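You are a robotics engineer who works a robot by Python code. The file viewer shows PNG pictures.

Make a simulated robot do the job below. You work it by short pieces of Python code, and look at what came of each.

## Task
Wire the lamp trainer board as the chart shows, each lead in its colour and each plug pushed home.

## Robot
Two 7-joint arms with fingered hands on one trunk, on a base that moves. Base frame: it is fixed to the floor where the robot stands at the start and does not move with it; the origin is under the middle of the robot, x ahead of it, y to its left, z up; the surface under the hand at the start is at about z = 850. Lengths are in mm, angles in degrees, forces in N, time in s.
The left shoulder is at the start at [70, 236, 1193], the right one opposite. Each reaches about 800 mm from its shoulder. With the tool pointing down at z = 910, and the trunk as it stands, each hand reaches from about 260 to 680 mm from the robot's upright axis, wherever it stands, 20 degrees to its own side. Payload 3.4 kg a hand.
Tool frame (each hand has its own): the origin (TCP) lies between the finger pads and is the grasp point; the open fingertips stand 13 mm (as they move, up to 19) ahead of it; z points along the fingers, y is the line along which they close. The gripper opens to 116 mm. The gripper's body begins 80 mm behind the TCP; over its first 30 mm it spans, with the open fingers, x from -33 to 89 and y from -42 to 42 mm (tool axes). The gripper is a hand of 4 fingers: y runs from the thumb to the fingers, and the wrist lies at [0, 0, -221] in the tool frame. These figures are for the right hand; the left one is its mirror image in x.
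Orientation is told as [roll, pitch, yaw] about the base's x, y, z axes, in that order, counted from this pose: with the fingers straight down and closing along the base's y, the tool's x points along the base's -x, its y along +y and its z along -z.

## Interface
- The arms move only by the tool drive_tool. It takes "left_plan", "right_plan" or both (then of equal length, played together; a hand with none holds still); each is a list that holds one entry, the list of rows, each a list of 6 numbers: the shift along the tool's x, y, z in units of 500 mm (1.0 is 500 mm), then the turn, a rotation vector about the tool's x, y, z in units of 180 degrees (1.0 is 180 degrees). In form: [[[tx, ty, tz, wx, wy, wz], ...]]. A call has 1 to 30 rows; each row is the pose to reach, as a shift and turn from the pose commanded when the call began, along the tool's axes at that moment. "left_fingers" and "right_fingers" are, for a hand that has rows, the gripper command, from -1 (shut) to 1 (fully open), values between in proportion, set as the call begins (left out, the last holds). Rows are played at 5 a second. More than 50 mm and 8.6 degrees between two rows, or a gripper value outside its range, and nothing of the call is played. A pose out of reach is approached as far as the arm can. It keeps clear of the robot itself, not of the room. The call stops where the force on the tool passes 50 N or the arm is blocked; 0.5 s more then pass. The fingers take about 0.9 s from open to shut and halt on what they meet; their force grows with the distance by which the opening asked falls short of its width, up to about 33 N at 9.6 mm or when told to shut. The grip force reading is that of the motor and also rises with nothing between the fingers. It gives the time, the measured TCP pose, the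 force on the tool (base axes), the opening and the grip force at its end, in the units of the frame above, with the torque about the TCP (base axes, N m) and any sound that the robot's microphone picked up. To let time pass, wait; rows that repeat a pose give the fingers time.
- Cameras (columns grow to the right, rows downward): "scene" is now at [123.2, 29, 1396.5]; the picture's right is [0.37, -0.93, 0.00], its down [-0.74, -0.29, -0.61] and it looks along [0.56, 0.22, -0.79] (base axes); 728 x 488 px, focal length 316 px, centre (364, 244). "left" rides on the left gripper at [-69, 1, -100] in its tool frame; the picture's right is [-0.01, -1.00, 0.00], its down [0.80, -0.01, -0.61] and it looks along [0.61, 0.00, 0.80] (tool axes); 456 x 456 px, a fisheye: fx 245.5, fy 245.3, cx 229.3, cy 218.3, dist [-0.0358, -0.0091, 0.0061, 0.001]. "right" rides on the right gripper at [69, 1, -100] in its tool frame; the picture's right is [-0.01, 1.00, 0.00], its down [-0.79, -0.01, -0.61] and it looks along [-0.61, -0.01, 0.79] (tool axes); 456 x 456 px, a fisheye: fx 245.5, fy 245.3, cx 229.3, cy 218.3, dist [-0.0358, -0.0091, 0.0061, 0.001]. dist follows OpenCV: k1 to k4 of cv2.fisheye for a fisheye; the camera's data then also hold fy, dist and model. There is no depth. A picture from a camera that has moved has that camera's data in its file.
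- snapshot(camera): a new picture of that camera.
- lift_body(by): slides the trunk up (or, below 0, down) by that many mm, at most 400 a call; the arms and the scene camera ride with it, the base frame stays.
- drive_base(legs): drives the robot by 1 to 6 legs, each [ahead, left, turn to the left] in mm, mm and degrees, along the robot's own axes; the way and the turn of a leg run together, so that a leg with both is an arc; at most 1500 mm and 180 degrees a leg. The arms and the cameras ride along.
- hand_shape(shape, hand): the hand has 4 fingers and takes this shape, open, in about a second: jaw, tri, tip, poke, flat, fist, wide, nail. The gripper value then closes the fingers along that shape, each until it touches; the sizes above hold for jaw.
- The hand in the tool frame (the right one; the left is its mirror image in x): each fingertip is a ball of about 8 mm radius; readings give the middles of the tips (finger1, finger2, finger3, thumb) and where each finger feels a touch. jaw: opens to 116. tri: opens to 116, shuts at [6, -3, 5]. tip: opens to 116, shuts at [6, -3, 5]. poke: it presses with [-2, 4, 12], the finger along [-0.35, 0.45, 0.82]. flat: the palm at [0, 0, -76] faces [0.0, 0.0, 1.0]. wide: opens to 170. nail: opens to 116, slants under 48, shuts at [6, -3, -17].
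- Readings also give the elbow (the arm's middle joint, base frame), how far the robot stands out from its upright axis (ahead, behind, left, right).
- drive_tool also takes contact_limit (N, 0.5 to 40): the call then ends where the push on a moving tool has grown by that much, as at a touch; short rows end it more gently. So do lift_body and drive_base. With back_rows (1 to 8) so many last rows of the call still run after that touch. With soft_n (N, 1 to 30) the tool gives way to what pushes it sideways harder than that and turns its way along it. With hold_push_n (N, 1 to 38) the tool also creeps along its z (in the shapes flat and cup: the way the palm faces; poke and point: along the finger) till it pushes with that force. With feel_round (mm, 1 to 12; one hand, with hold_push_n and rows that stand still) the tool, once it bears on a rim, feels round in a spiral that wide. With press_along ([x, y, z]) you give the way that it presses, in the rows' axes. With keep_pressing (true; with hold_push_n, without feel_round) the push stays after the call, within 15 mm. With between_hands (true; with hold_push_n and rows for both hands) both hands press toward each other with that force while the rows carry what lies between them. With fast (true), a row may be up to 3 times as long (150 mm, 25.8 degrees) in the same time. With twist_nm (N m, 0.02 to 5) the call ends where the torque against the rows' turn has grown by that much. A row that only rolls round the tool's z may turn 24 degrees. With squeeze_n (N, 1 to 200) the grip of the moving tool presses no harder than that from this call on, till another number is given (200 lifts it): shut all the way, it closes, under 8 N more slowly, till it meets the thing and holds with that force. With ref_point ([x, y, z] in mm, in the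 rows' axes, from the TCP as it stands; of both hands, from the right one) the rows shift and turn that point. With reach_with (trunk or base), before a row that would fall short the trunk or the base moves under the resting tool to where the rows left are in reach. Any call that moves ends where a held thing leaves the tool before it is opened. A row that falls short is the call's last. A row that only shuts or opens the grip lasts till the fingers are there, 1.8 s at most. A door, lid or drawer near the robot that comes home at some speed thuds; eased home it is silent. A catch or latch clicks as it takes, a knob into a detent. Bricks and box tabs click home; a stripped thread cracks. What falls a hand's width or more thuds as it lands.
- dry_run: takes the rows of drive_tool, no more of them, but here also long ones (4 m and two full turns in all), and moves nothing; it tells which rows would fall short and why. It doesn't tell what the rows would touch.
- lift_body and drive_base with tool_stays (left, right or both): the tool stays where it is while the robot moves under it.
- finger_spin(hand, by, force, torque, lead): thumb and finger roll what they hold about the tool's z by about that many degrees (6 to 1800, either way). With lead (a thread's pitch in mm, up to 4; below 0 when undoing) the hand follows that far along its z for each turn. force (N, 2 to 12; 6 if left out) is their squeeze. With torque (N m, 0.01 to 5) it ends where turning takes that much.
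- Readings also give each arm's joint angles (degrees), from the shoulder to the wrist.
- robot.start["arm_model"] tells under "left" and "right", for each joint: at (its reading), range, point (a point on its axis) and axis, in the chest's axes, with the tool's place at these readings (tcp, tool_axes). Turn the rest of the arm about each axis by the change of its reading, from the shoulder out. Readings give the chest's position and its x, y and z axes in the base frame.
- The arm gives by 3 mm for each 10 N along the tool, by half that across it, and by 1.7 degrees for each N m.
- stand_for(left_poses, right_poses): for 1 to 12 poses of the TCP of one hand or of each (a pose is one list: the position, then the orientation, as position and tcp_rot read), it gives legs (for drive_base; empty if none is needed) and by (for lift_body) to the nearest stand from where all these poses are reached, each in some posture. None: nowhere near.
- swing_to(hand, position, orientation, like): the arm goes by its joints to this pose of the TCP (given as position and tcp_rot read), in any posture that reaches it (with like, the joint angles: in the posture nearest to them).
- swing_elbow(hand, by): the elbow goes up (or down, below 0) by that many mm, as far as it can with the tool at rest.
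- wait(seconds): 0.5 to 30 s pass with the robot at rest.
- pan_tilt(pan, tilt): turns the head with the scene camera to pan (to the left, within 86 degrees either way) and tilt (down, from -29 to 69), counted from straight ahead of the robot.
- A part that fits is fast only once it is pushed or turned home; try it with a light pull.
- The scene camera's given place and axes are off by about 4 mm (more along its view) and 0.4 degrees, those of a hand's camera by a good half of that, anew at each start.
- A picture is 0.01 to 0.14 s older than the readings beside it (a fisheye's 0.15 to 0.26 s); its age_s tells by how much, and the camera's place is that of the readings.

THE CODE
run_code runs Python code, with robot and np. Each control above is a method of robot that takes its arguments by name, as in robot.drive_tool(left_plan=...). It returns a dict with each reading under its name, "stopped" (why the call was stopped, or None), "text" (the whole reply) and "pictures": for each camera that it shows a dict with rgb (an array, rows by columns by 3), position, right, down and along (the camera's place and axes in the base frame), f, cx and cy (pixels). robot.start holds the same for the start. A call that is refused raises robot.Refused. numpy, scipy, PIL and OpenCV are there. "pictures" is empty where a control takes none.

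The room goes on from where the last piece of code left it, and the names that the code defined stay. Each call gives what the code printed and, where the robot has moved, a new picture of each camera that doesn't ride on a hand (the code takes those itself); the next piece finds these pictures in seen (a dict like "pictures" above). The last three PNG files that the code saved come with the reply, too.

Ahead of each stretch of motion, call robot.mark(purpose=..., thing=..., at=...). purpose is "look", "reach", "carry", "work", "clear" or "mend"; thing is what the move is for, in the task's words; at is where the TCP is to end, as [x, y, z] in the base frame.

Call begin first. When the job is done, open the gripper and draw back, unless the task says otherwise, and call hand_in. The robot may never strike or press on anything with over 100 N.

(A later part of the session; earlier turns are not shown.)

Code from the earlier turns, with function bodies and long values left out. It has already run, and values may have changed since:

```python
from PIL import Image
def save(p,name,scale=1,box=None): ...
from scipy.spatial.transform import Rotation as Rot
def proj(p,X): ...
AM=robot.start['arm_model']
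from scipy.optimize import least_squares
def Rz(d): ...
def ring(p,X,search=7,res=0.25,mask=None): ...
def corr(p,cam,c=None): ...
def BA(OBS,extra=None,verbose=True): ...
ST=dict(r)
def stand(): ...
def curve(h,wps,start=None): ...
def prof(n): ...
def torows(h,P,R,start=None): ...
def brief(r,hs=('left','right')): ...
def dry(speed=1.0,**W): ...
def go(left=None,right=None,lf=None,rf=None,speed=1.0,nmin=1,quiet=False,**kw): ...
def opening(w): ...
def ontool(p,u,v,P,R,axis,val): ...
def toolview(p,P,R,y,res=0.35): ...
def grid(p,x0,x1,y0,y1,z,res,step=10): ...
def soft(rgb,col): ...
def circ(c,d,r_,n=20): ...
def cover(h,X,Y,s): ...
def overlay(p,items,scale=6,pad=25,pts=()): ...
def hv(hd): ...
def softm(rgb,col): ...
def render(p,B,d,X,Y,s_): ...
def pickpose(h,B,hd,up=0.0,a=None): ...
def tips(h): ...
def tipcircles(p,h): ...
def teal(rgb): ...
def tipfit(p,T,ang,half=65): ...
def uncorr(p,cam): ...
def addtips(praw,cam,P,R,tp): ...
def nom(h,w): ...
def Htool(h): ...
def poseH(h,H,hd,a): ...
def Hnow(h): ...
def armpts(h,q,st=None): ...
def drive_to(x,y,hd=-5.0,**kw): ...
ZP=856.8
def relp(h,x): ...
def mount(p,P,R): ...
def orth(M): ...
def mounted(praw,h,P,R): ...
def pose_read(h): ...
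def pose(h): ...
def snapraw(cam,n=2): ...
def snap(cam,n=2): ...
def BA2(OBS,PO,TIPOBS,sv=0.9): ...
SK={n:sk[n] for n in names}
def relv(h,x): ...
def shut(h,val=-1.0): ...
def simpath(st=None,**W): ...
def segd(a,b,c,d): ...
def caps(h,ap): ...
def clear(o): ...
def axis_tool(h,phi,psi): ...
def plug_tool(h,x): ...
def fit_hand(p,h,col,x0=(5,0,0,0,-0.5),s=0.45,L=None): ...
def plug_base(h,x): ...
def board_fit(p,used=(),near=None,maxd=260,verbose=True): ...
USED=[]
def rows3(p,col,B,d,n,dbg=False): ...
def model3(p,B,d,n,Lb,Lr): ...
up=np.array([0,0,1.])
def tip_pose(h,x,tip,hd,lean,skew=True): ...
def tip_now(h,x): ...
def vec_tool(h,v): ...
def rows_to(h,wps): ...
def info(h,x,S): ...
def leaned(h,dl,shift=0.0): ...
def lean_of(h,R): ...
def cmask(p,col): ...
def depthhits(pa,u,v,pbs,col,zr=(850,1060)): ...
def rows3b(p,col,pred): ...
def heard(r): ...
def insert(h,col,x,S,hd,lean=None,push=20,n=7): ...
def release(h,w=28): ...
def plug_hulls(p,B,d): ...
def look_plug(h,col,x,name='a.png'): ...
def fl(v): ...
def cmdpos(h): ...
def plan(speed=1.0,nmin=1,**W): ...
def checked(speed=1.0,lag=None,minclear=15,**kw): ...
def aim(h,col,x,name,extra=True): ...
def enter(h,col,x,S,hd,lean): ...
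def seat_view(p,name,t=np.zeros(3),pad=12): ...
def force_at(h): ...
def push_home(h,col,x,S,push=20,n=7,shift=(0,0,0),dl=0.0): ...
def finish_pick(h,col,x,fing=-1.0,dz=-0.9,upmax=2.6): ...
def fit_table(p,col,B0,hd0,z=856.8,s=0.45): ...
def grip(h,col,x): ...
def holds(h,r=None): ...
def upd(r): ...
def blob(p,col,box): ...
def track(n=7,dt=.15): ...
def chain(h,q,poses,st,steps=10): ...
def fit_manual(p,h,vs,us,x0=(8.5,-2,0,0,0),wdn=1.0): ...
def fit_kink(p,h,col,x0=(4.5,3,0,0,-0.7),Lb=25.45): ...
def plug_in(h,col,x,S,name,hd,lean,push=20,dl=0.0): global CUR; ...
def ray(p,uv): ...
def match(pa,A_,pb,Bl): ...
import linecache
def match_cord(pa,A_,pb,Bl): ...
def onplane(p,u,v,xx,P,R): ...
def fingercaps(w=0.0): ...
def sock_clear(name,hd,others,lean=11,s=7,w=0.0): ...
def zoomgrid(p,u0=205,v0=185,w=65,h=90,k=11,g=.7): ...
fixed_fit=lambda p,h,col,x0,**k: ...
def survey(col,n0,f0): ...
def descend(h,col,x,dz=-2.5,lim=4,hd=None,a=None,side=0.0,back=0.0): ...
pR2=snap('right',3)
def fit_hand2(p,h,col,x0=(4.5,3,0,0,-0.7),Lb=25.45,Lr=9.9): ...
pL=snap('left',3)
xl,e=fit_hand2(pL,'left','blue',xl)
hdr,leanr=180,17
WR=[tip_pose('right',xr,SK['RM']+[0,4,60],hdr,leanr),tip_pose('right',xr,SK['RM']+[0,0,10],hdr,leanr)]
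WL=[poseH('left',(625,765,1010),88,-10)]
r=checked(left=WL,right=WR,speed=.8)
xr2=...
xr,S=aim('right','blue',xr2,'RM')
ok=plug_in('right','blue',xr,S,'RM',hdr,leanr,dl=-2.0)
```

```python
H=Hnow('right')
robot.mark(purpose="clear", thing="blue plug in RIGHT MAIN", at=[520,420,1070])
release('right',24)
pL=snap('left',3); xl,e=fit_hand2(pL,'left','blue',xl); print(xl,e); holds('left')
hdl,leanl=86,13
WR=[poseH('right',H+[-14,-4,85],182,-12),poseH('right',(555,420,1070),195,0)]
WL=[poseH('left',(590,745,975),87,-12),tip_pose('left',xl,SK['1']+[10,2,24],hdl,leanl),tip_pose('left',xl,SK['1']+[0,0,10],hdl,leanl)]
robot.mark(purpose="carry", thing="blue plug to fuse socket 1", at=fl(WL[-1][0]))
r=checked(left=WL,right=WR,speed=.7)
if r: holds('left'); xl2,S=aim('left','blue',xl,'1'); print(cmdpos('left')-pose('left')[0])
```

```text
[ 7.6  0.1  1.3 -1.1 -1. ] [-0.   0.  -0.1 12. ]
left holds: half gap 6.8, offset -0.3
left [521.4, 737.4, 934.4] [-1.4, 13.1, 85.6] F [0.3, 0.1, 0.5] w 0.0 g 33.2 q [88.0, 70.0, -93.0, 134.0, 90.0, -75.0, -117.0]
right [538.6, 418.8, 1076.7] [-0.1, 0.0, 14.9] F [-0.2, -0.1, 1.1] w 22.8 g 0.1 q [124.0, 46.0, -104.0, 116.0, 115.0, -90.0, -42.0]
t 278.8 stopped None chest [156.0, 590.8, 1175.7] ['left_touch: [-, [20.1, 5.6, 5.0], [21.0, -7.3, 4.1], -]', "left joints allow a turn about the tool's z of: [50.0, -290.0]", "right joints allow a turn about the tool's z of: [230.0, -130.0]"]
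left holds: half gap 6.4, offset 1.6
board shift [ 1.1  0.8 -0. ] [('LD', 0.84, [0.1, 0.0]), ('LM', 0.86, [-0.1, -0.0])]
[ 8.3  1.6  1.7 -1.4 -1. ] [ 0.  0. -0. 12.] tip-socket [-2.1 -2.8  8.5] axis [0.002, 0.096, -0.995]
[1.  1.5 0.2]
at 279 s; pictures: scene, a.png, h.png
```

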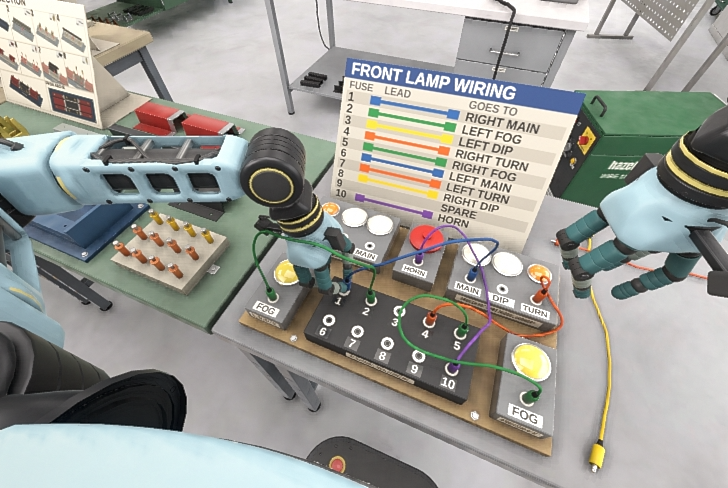

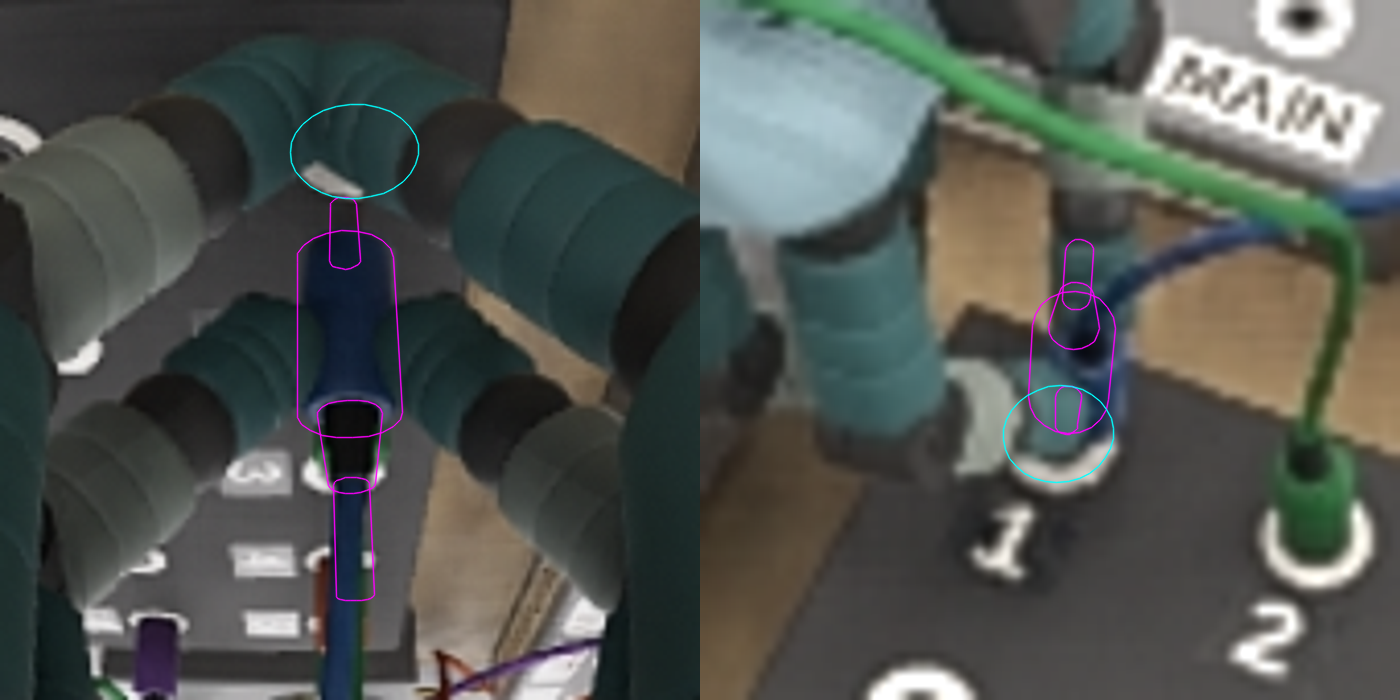

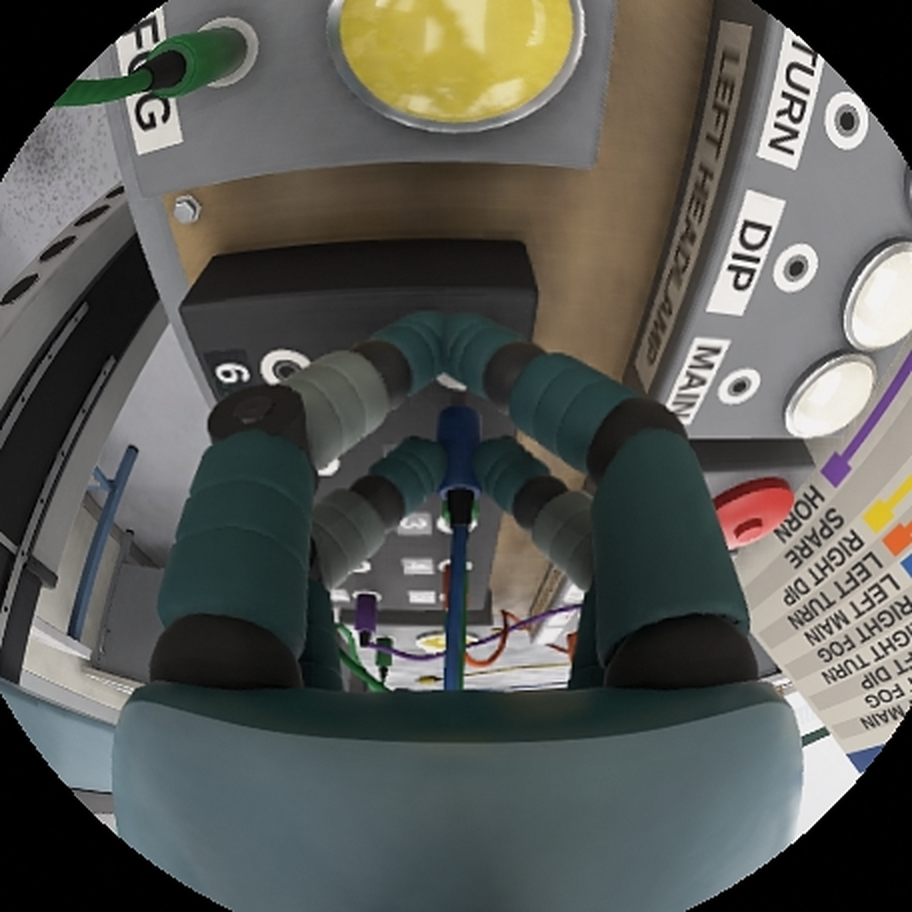

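```python
xl,S=aim('left','blue',np.r_[xl2[:4],-3.0],'1')
ok=plug_in('left','blue',xl,S,'1',hdl,15,dl=-2.5); print(ok)
```

```text
board shift [ 1.1  0.8 -0. ] [('LD', 0.84, [0.1, 0.0]), ('LM', 0.86, [-0.1, -0.0])]
[ 7.   3.2  2.  -1.5 -3. ] [ 0.   0.  -0.1 12. ] tip-socket [-2.2 -3.9  7. ] axis [-0.003, 0.124, -0.992]
enter [-0.1  0.7 -2.2] [ 7.7  4.3  2.2 -1.5 -3. ] F [-0.5, 0.0, 6.3] False [] [None, [21.2, 4.9, 4.9], [20.8, -8.0, 5.6], None]
push [ 0.2  1.2 -3.4] [ 9.3  3.5  3.2 -1.4 -3. ] [-0.3, 2.2, 19.2] None [] push acts -1 mm from the pinch toward the free pair (Fz 19.2) lean 13.4
False
at 282 s; pictures: scene, h.png, b.png, a.png
```

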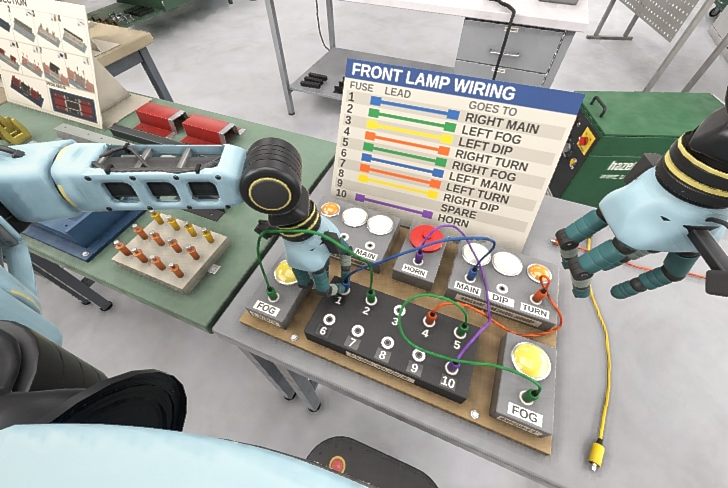

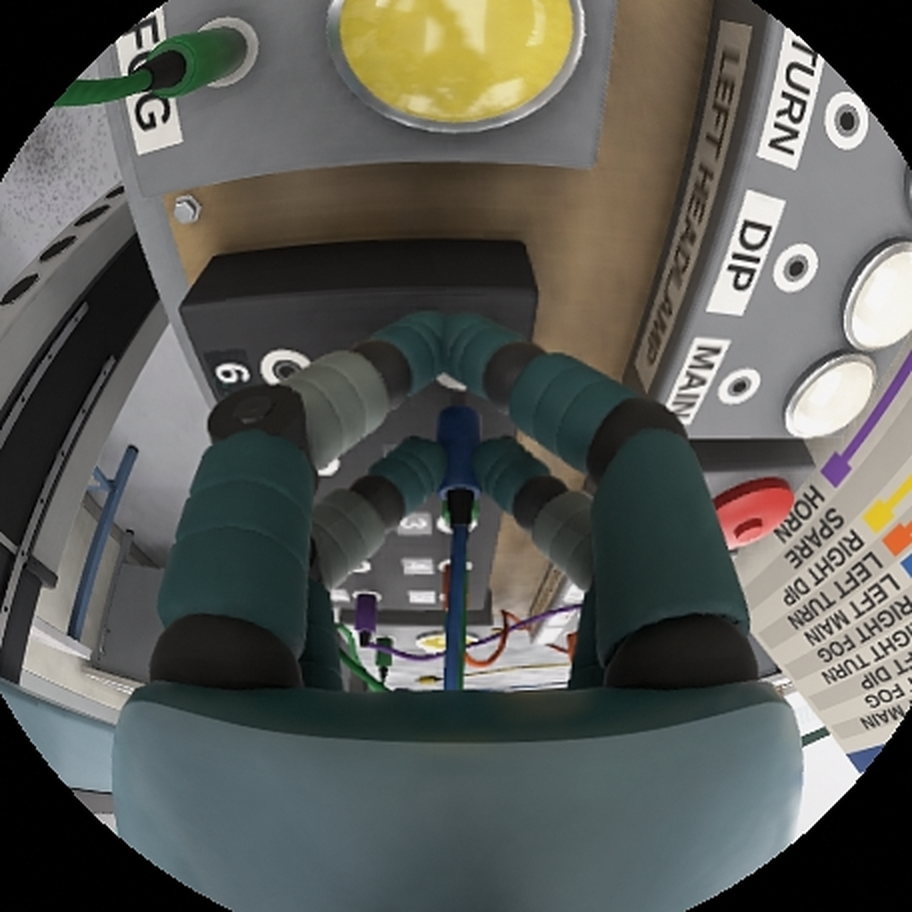

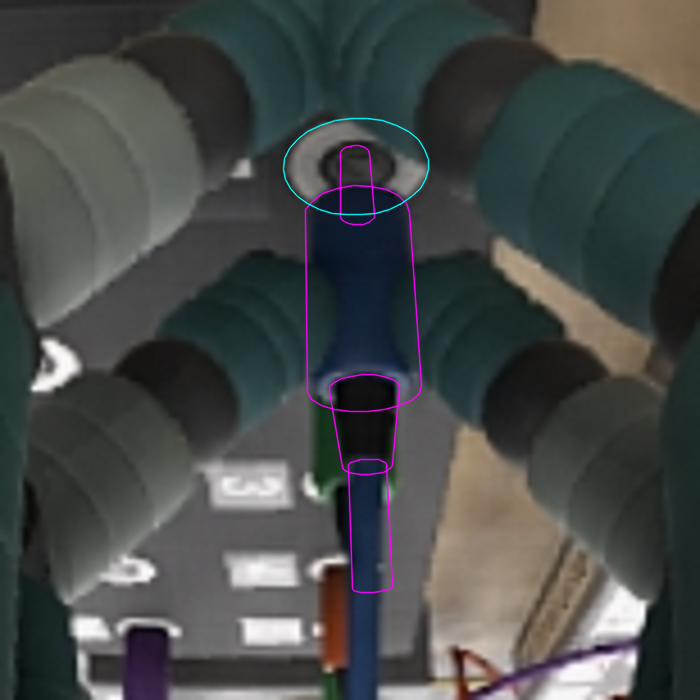

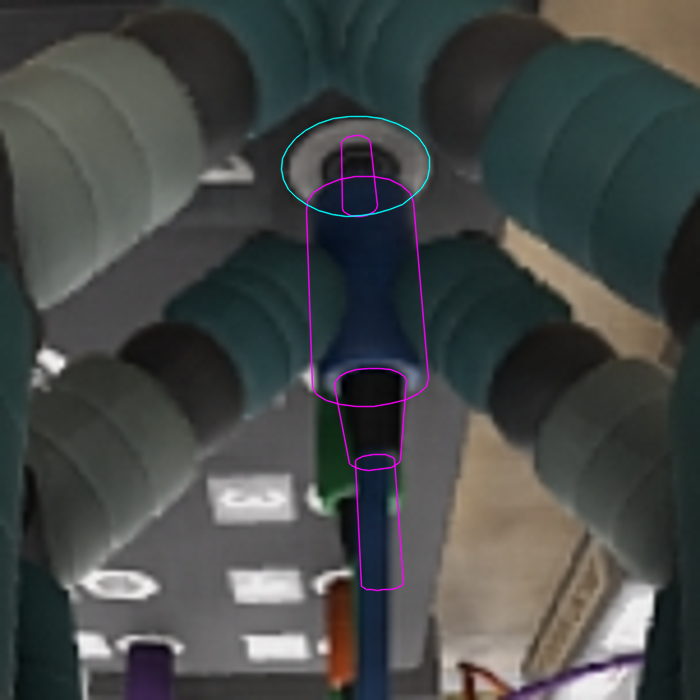

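```python
pL=snap('left',4); s=snap('scene',4); pR=snap('right',3); holds('left'); print(ST['left_touch'],ST['left_fingertips'],ST['left_wrist_force'],ST['left_ft_torque'])
t,obs=board_fit(pL,USED+['1']); S=SK['1']+t
ims=[]
for dn in (-3,-5.5):
    x,e=fit_hand2(pL,'left','blue',np.array([9.3,3.5,3.2,-1.4,dn])); print(x,e,tip_now('left',x)-S,np.round(plug_base('left',x)[1],3).tolist())
    ims.append(overlay(s,[plug_base('left',x)],pad=8,pts=[circ(S,up,10,30)]))
Image.fromarray(np.hstack(ims)).save('a.png')
Image.fromarray(np.hstack([zoomgrid(s,320,265,45,45,16),zoomgrid(pL,207,190,45,45,16)])).save('b.png'); save(pR,'h.png',2)
```

```text
left holds: half gap 6.7, offset 0.5
[None, [19.4, 4.7, 5.7], [19.7, -8.6, 4.4], None] [[-18.4, 6.7, 6.4], [19.7, 9.3, 3.6], [19.4, -12.3, 4.0], [-19.4, -1.8, 3.9]] [-0.3, 2.2, 19.2] [-0.39, 0.04, 0.02]
board shift [2.  0.9 0.2] [('LD', 0.83, [-0.1, 0.0]), ('LM', 0.85, [-0.0, -0.1])]
[ 9.3  3.6  3.1 -1.3 -3. ] [ 0.  -0.   0.1 12. ] [-0.4  1.5 -3.6] [-0.003, 0.125, -0.992]
[ 8.1  6.3  3.2 -1.4 -5.5] [ 0. -0.  0. 12.] [-0.5  0.5 -5.3] [-0.001, 0.171, -0.985]
at 282 s; pictures: a.png, b.png, h.png
```

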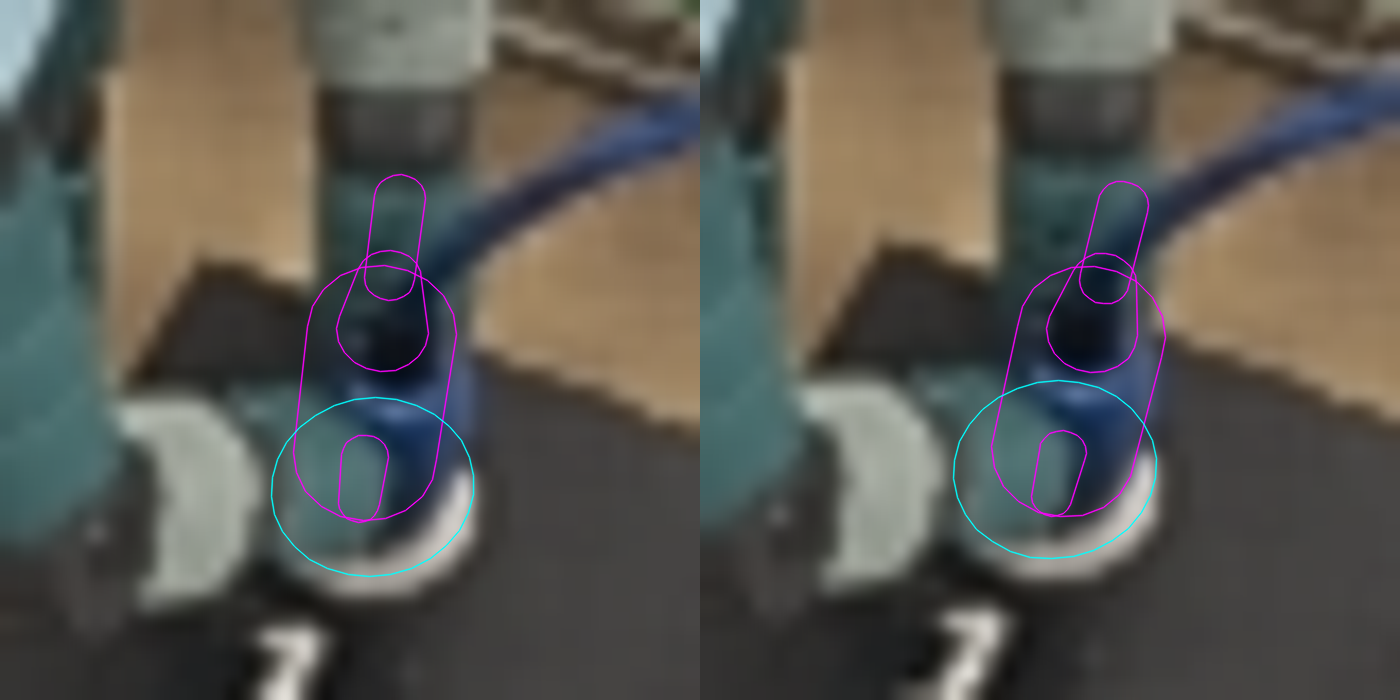

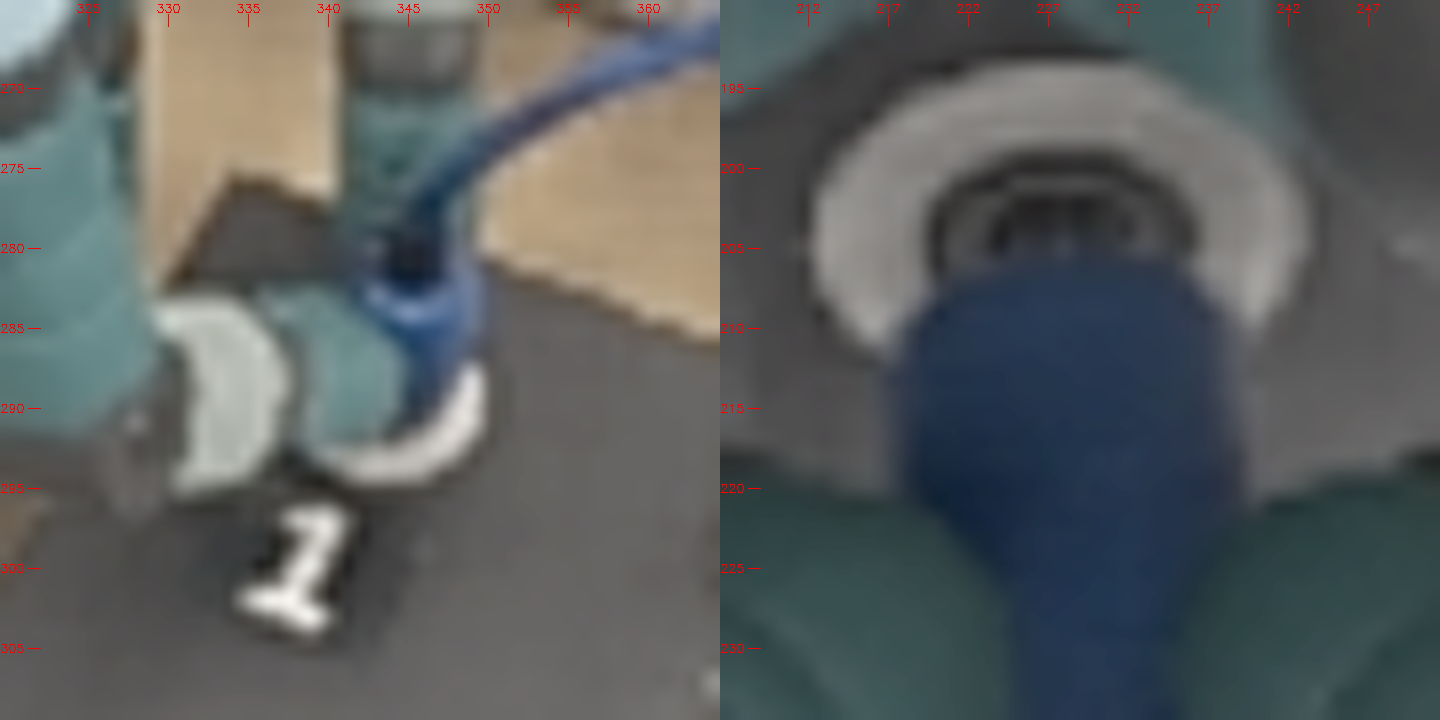

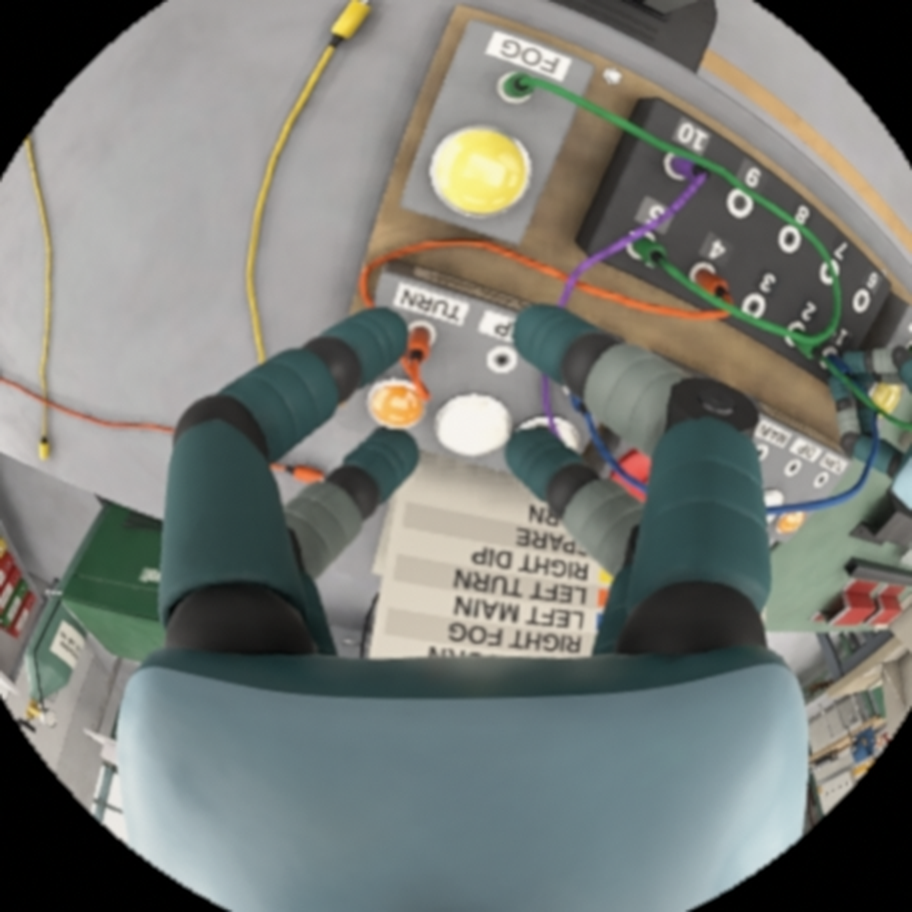

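```python
Image.fromarray(grid(pL,470,580,700,800,900,.15)).save('b.png')
P,R=pose('left'); ax=np.cross(hv(hdl),[0,0,-1.]); ax=-np.cross([0,0,1.],hv(hdl))*-1
def about(P,R,C,ang,hd):
    Q=Rot.from_rotvec(np.cross([0,0,1.],hv(hd))*np.radians(ang)).as_matrix(); return C+Q@(P-C),Q@R
P2,R2=about(P,R,S-[0,0,2],7.5,hdl); print('lean',lean_of('left',R),lean_of('left',R2),'TCP shift',P2-P)
for f in ST['left_fingertips']: print(np.round(P2+R2@np.array(f)-[0,0,6]-S,1))
```

```text
lean 13.39041734555411 20.88943085501342 TCP shift [ 0.2  3.  -2.9]
[-4.9 38.9  0.4]
[-10.6   4.6  16.5]
[11.   3.3 16.9]
[ 3.6 40.1  2.7]
at 282 s; pictures: b.png
```

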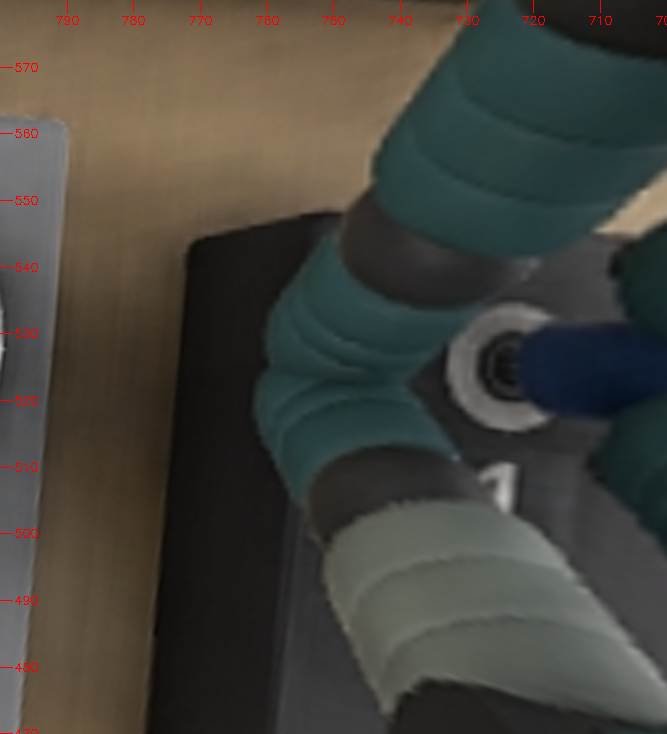

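```python
robot.mark(purpose="mend", thing="blue plug: stand it upright in fuse socket 1 and push it home", at=fl(P2-[0,0,5]))
W=[about(P,R,S-[0,0,2],a_,hdl) for a_ in (2.5,5,6.5,6.5,6.5,6.5)]
r=upd(robot.drive_tool(left_plan=rows_to('left',W),hold_push_n=20,press_along=vec_tool('left',[0,0,-1])))
pL=snap('left',3); s=snap('scene',3); x,e=fit_hand2(pL,'left','blue',np.array([8.5,5,3.2,-1.4,-5.])); t,obs=board_fit(pL,USED+['1']); S=SK['1']+t
print(heard(r),r['stopped'],x,tip_now('left',x)-S,np.round(plug_base('left',x)[1],3).tolist(),ST['left_wrist_force'],force_at('left'),lean_of('left',pose('left')[1]),ST.get('left_touch'))
Image.fromarray(np.hstack([overlay(pL,[plug_base('left',x)],pad=25,pts=[circ(S,up,10,30)]),overlay(s,[plug_base('left',x)],pad=8,pts=[circ(S,up,10,30)])])).save('a.png')
```

```text
board shift [1.4 0.5 0.2] [('LD', 0.83, [0.0, 0.1]), ('LM', 0.86, [-0.1, -0.1])]
['heard: snap'] None [ 8.4  5.3  2.5 -1.5 -5. ] [-0.3  0.9 -9.5] [0.002, 0.044, -0.999] [-1.0, 3.1, 15.7] push acts 1 mm from the pinch toward the free pair (Fz 15.7) 19.75013795498265 [None, [20.1, 5.1, 3.9], [19.7, -6.3, 5.1], None]
at 283 s; pictures: scene, a.png
```

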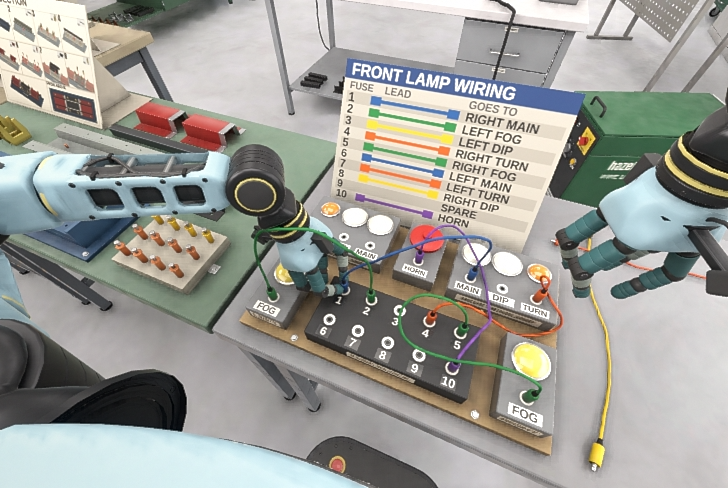

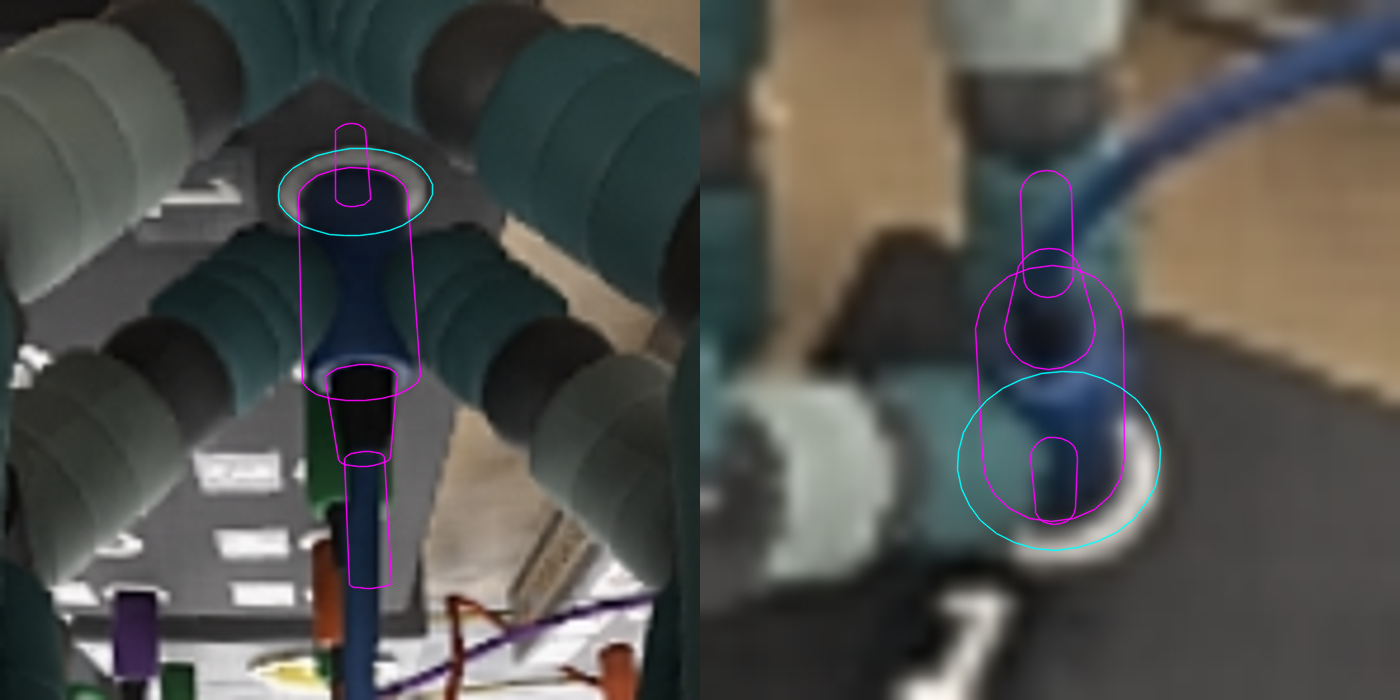

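```python
USED.append('1'); H=Hnow('left')
robot.mark(purpose="clear", thing="blue plug in fuse socket 1", at=[600,770,1130])
release('left',26)
r=checked(left=[poseH('left',H+[22,22,65],86,-14),poseH('left',(585,770,1060),80,0),poseH('left',(590,760,1140),68,22)])
ps=snap('scene'); save(ps,'s.png',2); save(snap('left'),'h.png',2)
```

```text
left [596.0, 771.0, 1149.6] [-0.2, -22.3, 68.3] F [-0.3, -0.1, 0.0] w 25.8 g 0.1 q [125.0, 41.0, -97.0, 107.0, 103.0, -114.0, -136.0]
t 287.2 stopped None chest [157.3, 589.9, 1176.0] ["left joints allow a turn about the tool's z of: [30.0, -320.0]"]
at 287 s; pictures: scene, s.png, h.png
```

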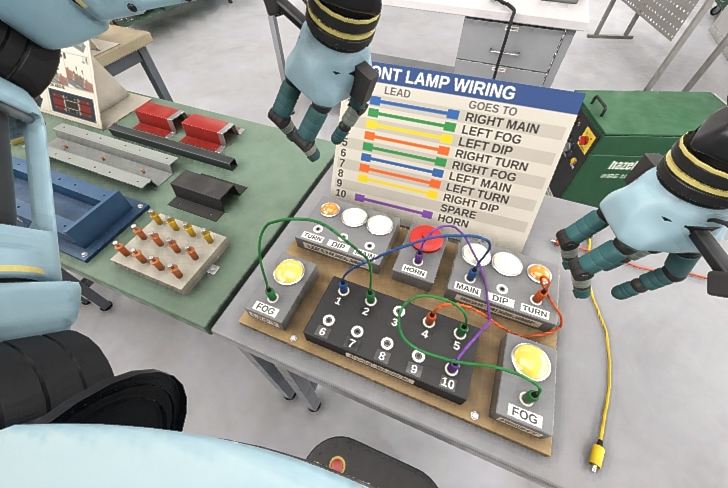

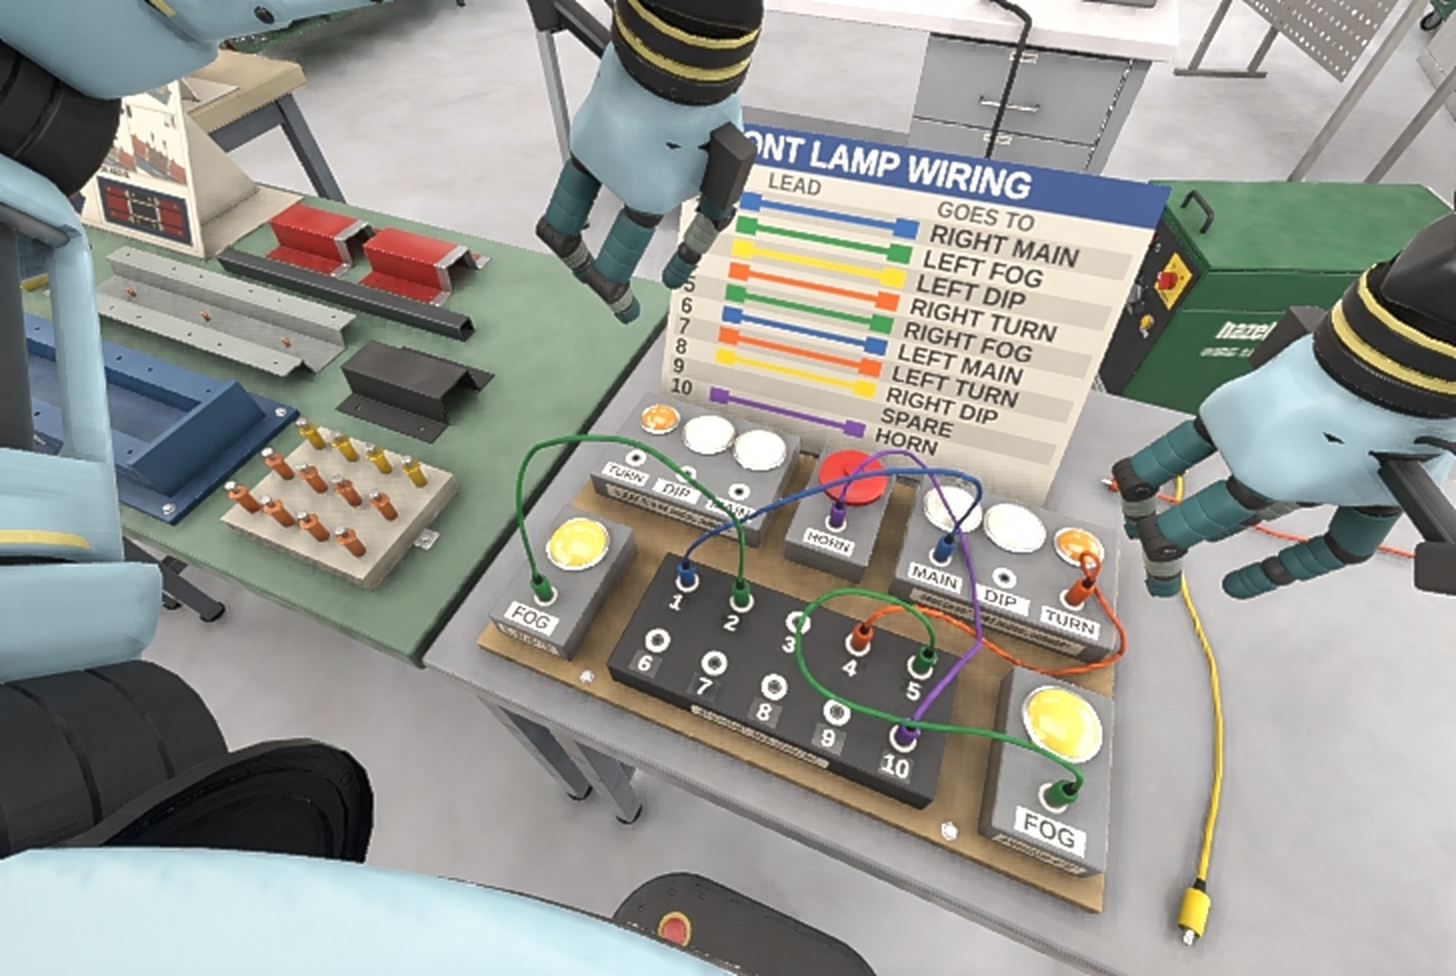

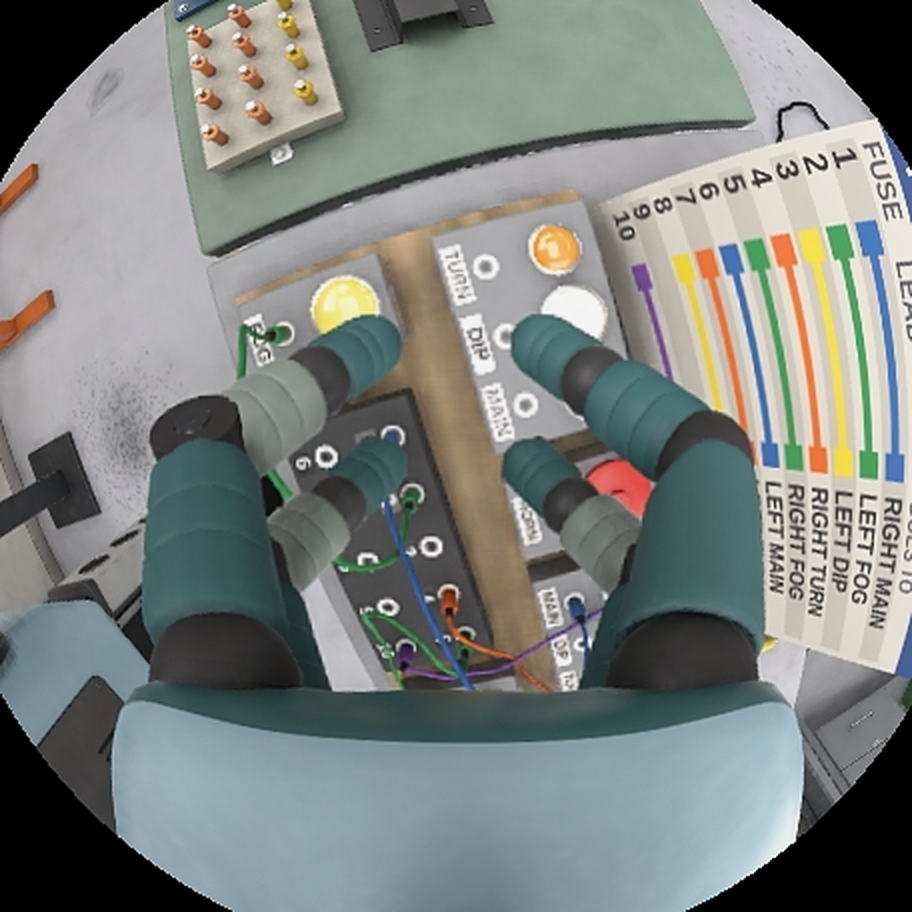

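```python
qr=np.array(ST['right_joint angles'],float); ql=np.array(ST['left_joint angles'],float); print(qr,ql,stand())
L0=np.array([784,327,87.]); R0=np.array([755,-79,-93.])
def rel(st,x,y,z): return np.r_[np.array(st[:2])+(Rz(st[2])@[x,y,0])[:2],z]
for st in [(165,300,15,1176),(160,260,22,1176),(160,330,20,1176)]:
    print(st)
    q1=chain('right',qr,[('mid',poseH('right',(700,150,1020),135,30)),('pre',pickpose('right',L0[:2],90,60,62)),('L',pickpose('right',L0[:2],87,0,70)),('lift',poseH('right',(760,290,910),95,55)),('park',poseH('right',(560,70,930),175,0))],st)
for st in [(160,150,-30,1176),(165,200,-35,1176),(165,170,-25,1176)]:
    print(st)
    chain('right',qr,[('park',poseH('right',(560,70,930),175,0))],st)
    chain('left',ql,[('stage',poseH('left',rel(st,520,130,1080),st[2]+30,50)),('mid',poseH('left',(760,60,1000),-60,64)),('pre',pickpose('left',R0[:2],-93,40,70)),('R',pickpose('left',R0[:2],-93,0,72)),('lift',poseH('left',(760,0,950),-70,62)),('up',poseH('left',(700,200,1050),st[2]+35,38)),('carry',poseH('left',rel(st,470,150,1080),st[2]+90,-8))],st)
```

```text
[ 124.8   45.8 -105.3  115.6  115.7  -89.5  -42.5] [ 124.7   41.2  -97.1  107.1  103.4 -113.7 -136. ] (151.8, 589.9, np.float64(-3.9737661159974027), 1176.0)
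(165, 300, 15, 1176)
  mid      err 0.0 (max 0.0) margin 17 (min 17) [ 98.  59. -93.  82. 124. -98.  -4.] elbow [ 512.  -81. 1198.]
  pre      err 0.0 (max 0.0) margin 44 (min 21) [ 55.  41. -57.  69. 120. -58.  17.] elbow [ 524.  -17. 1062.]
  L        err 0.0 (max 0.0) margin 51 (min 45) [ 37.  28. -30.  61. 108. -64.   7.] elbow [490.  20. 993.]
  lift     err 0.0 (max 0.0) margin 38 (min 38) [ 42.  37. -31.  75.  97. -77.  23.] elbow [ 501.  -13. 1022.]
  park     err 0.0 (max 0.0) margin 2 (min 2) [ 37.  99. -44. 142.  89. -80. -24.] elbow [ 369. -175. 1207.]
(160, 260, 22, 1176)
  mid      err 0.0 (max 0.0) margin 20 (min 19) [ 98.  67. -92.  88. 123. -95.   2.] elbow [ 531. -107. 1195.]
  pre      err 0.0 (max 0.0) margin 41 (min 24) [ 53.  48. -58.  75. 123. -51.  20.] elbow [ 545.  -45. 1069.]
  L        err 0.0 (max 0.0) margin 54 (min 43) [ 31.  34. -28.  68. 110. -58.  10.] elbow [503. -11. 989.]
  lift     err 0.0 (max 0.0) margin 43 (min 43) [ 36.  42. -27.  81.  97. -72.  27.] elbow [ 516.  -40. 1019.]
  park     err 24.9 (max 24.9) margin 6 (min 6) [ 27. 100. -35. 138.  95. -81. -21.] elbow [ 426. -184. 1214.]
(160, 330, 20, 1176)
  mid      err 0.0 (max 0.0) margin 15 (min 15) [ 100.   71.  -94.   85.  123. -100.   -6.] elbow [ 503.  -65. 1194.]
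  pre      err 0.0 (max 0.0) margin 35 (min 19) [ 52.  54. -58.  75. 129. -56.  13.] elbow [ 523.  -13. 1078.]
  L        err 0.0 (max 0.0) margin 51 (min 37) [ 29.  38. -24.  66. 113. -64.   6.] elbow [488.  27. 994.]
  lift     err 0.0 (max 0.0) margin 37 (min 37) [ 33.  46. -22.  79. 101. -78.  21.] elbow [ 496.   -3. 1023.]
  park     err 0.0 (max 0.0) margin 1 (min 1) [ 27. 125. -45. 143. 100. -59. -36.] elbow [ 347. -108. 1309.]
(160, 150, -30, 1176)
  park     err 0.0 (max 0.0) margin 17 (min 17) [ 95.  -6. -98.  85.  96. -82. -25.] elbow [ 366. -174. 1197.]
  stage    err 0.0 (max 0.0) margin 17 (min 5) [ 127.   24. -115.  113.   72.  -90. -155.] elbow [ 571.  290. 1324.]
  mid      err 12.1 (max 14.4) margin 0 (min 0) [ 128.   69. -147.  119.   -1.  -12. -172.] elbow [ 555.  486. 1226.]
  pre      err 0.0 (max 1.5) margin 10 (min 0) [  47.   37.  -53.   71.  -60.   41. -162.] elbow [ 572.  354. 1030.]
  R        err 0.0 (max 0.0) margin 5 (min 5) [  34.   23.  -28.   64.  -79.   52. -167.] elbow [532. 318. 978.]
  lift     err 0.0 (max 0.0) margin 38 (min 11) [  32.   53.  -37.  106. -112.   38.  -98.] elbow [ 544.  442. 1037.]
  up       err 0.0 (max 0.0) margin 6 (min 6) [  65.   69.  -50.  135. -124.  109.   -5.] elbow [ 564.  478. 1144.]
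  carry    err 0.0 (max 0.0) margin 22 (min 4) [109.  48. -92.  99. -70.  93.  53.] elbow [ 601.  381. 1244.]
(165, 200, -35, 1176)
  park     err 0.0 (max 0.0) margin 19 (min 19) [ 95.  -4. -98.  85.  96. -82. -32.] elbow [ 337. -151. 1197.]
  stage    err 0.0 (max 0.0) margin 17 (min 5) [ 127.   24. -115.  113.   72.  -90. -155.] elbow [ 587.  304. 1324.]
  mid      err 10.9 (max 10.9) margin 0 (min 0) [ 128.   68. -147.  121.    2.  -19. -172.] elbow [ 590.  496. 1229.]
  pre      err 0.0 (max 1.0) margin 13 (min 0) [  48.   38.  -55.   72.  -61.   35. -159.] elbow [ 595.  371. 1033.]
  R        err 0.0 (max 0.0) margin 7 (min 7) [  34.   24.  -29.   64.  -79.   47. -165.] elbow [551. 339. 979.]
  lift     err 0.0 (max 0.0) margin 37 (min 14) [  33.   53.  -38.  107. -121.   37.  -88.] elbow [ 575.  458. 1039.]
  up       err 0.0 (max 0.0) margin 5 (min 5) [  67.   69.  -52.  136. -124.  110.   -3.] elbow [ 598.  490. 1147.]
  carry    err 0.0 (max 0.0) margin 22 (min 3) [110.  47. -93.  99. -70.  93.  53.] elbow [ 624.  391. 1245.]
(165, 170, -25, 1176)
  park     err 0.0 (max 0.0) margin 28 (min 27) [ 96.   5. -99.  94.  96. -81. -21.] elbow [ 382. -184. 1202.]
  stage    err 0.0 (max 0.0) margin 17 (min 5) [ 127.   25. -115.  113.   72.  -90. -155.] elbow [ 563.  345. 1324.]
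  mid      err 0.0 (max 0.0) margin 1 (min 0) [ 127.   52. -146.  115.   -6.  -13. -156.] elbow [ 561.  474. 1266.]
  pre      err 0.0 (max 0.0) margin 9 (min 6) [  52.   24.  -56.   61.  -63.   43. -163.] elbow [ 564.  347. 1030.]
  R        err 0.0 (max 0.0) margin 1 (min 1) [  42.   14.  -34.   53.  -78.   52. -171.] elbow [531. 314. 993.]
  lift     err 0.0 (max 0.0) margin 44 (min 8) [  44.   44.  -49.  100. -115.   38.  -96.] elbow [ 550.  445. 1038.]
  up       err 0.0 (max 0.0) margin 5 (min 5) [  85.   57.  -72.  127. -123.  110.    4.] elbow [ 578.  475. 1170.]
  carry    err 0.0 (max 0.0) margin 23 (min 6) [111.  48. -95.  99. -69.  92.  53.] elbow [ 583.  438. 1248.]
at 287 s; pictures: none, as the robot has not moved
```

```python
print(AM['left']['range'],AM['right']['range'])
robot.mark(purpose="reach", thing="second orange lead, left plug", at=[784,332,876])
r=drive_to(165,325,14)
xL,xR=survey('orange',L0,R0)
WR=[poseH('right',(690,200,1010),135,30),pickpose('right',xL[:2]+[0,-10],xL[2]+3,62,60),pickpose('right',xL[:2],xL[2],24,69)]
st=stand(); WL=[poseH('left',rel(st,410,340,1125),st[2]+66,28)]
o=simpath(left=WL,right=WR); clear(o); rr=dry(left=WL,right=WR)
```

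```text
[[-66.0, 170.0], [-23.0, 147.0], [-147.0, 147.0], [2.0, 144.0], [-164.0, 164.0], [-115.0, 115.0], [-172.0, 172.0]] [[-66.0, 170.0], [-23.0, 147.0], [-147.0, 147.0], [2.0, 144.0], [-164.0, 164.0], [-115.0, 115.0], [-172.0, 172.0]]
stand [ 164.   329.4   14.2 1177.4] None
Traceback (most recent call last):
  File "code132", line 5, in survey
    xn,e1=fit_table(s,col,n0[:2],n0[2],z=ZP); xf,e2=fit_table(s,col,f0[:2],f0[2],z=ZP); print(xn,round(e1,2),xf,round(e2,2))
                                                    ~~~~~~~~~^^^^^^^^^^^^^^^^^^^^^^^^^
  File "code76", line 7, in fit_table
    crop=p['rgb'][v0:v1,u0:u1]; M=softm(crop,col); Y,X=np.mgrid[v0:v0+M.shape[0],u0:u0+M.shape[1]]
                                  ~~~~~^^^^^^^^^^
  File "code18", line 6, in softm
    m,hsv=soft(rgb,col); c=m*hsv[...,2]; k=c>0.6*c.max()
          ~~~~^^^^^^^^^
  File "code17", line 5, in soft
    hsv=cv2.cvtColor(rgb.astype(np.float32)/255,cv2.COLOR_RGB2HSV)
cv2.error: OpenCV(4.12.0) /io/opencv/modules/imgproc/src/color.cpp:199: error: (-215:Assertion failed) !_src.empty() in function 'cvtColor'
at 289 s; pictures: scene
```

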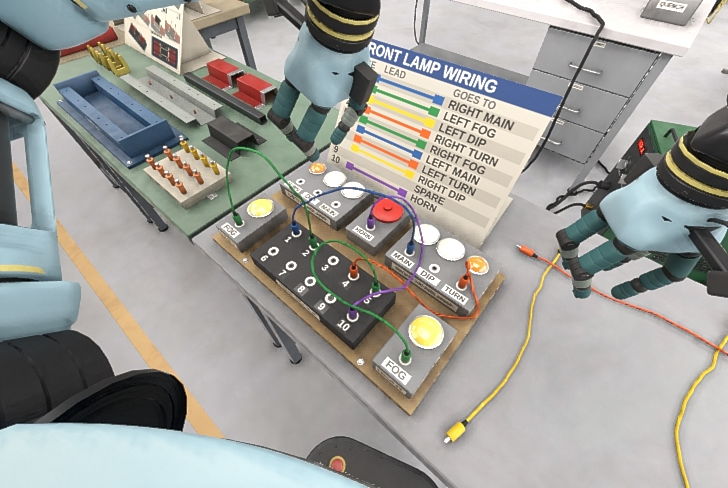

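```python
s=snap('scene',3); xL,e=fit_table(s,'orange',L0[:2],L0[2],z=ZP); print(xL,e); xR=R0.copy()
WR=[poseH('right',(690,220,1010),135,30),pickpose('right',xL[:2]+[0,-10],xL[2]+3,62,60),pickpose('right',xL[:2],xL[2],24,69)]
st=stand(); WL=[poseH('left',rel(st,410,340,1125),st[2]+68,26)]
o=simpath(left=WL,right=WR); clear(o)
r=checked(left=WL,right=WR,rf=opening(24))
if r: xL,e=look_plug('right','orange',xL,'b.png'); save(snap('right'),'h.png',2)
```

```text
[783.3 326.6  86.3] 0.073393722294274
Traceback (most recent call last):
  File "code33", line 6, in simpath
    pl_,n=plan(1.0,**W); st=st or stand(); out={}
          ~~~~^^^^^^^^^
  File "code53", line 5, in plan
    if not LAG: return _plan0(speed,nmin,**W)
                       ~~~~~~^^^^^^^^^^^^^^^^
  File "code13", line 34, in plan
    cs={h:curve(h,w) for h,w in W.items() if w}
          ~~~~~^^^^^
  File "code13", line 15, in curve
    Ps=np.array([P0]+[np.array(w[0],float) for w in wps]); Rs=Rot.from_matrix([R0_]+[w[1] for w in wps])
                                                              ~~~~~~~~~~~~~~~^^^^^^^^^^^^^^^^^^^^^^^^^^^
ValueError: setting an array element with a sequence. The requested array has an inhomogeneous shape after 2 dimensions. The detected shape was (2, 3) + inhomogeneous part.
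at 289 s; pictures: none, as the robot has not moved
```

```python
import types
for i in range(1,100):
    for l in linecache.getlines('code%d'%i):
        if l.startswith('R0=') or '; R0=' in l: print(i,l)
def gl(c):
    import dis
    s_={i.argval for i in dis.get_instructions(c) if i.opname=='LOAD_GLOBAL'}
    for k in c.co_consts:
        if isinstance(k,types.CodeType): s_|=gl(k)
    return s_
use={}
for n,f in list(globals().items()):
    if isinstance(f,types.FunctionType) and f.__code__.co_filename.startswith('code'):
        for g in gl(f.__code__):
            v=globals().get(g)
            if g in globals() and not callable(v) and not isinstance(v,types.ModuleType): use.setdefault(g,[]).append(n)
for g,v in use.items(): print(g,v[:6])
```

```text
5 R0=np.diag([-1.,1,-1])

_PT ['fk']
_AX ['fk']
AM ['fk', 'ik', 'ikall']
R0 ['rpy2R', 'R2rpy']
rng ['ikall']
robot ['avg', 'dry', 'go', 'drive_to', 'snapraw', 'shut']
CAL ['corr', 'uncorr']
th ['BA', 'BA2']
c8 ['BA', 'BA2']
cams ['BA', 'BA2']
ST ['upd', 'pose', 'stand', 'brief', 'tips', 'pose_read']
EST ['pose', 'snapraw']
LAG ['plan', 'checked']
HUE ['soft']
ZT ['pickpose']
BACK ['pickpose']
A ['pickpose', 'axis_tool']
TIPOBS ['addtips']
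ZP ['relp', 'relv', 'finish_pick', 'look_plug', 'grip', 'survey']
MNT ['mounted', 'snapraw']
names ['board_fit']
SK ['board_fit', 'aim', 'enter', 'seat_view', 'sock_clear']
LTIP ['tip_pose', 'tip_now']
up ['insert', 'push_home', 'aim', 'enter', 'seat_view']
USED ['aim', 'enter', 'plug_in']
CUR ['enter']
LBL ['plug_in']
at 289 s; pictures: none, as the robot has not moved
```

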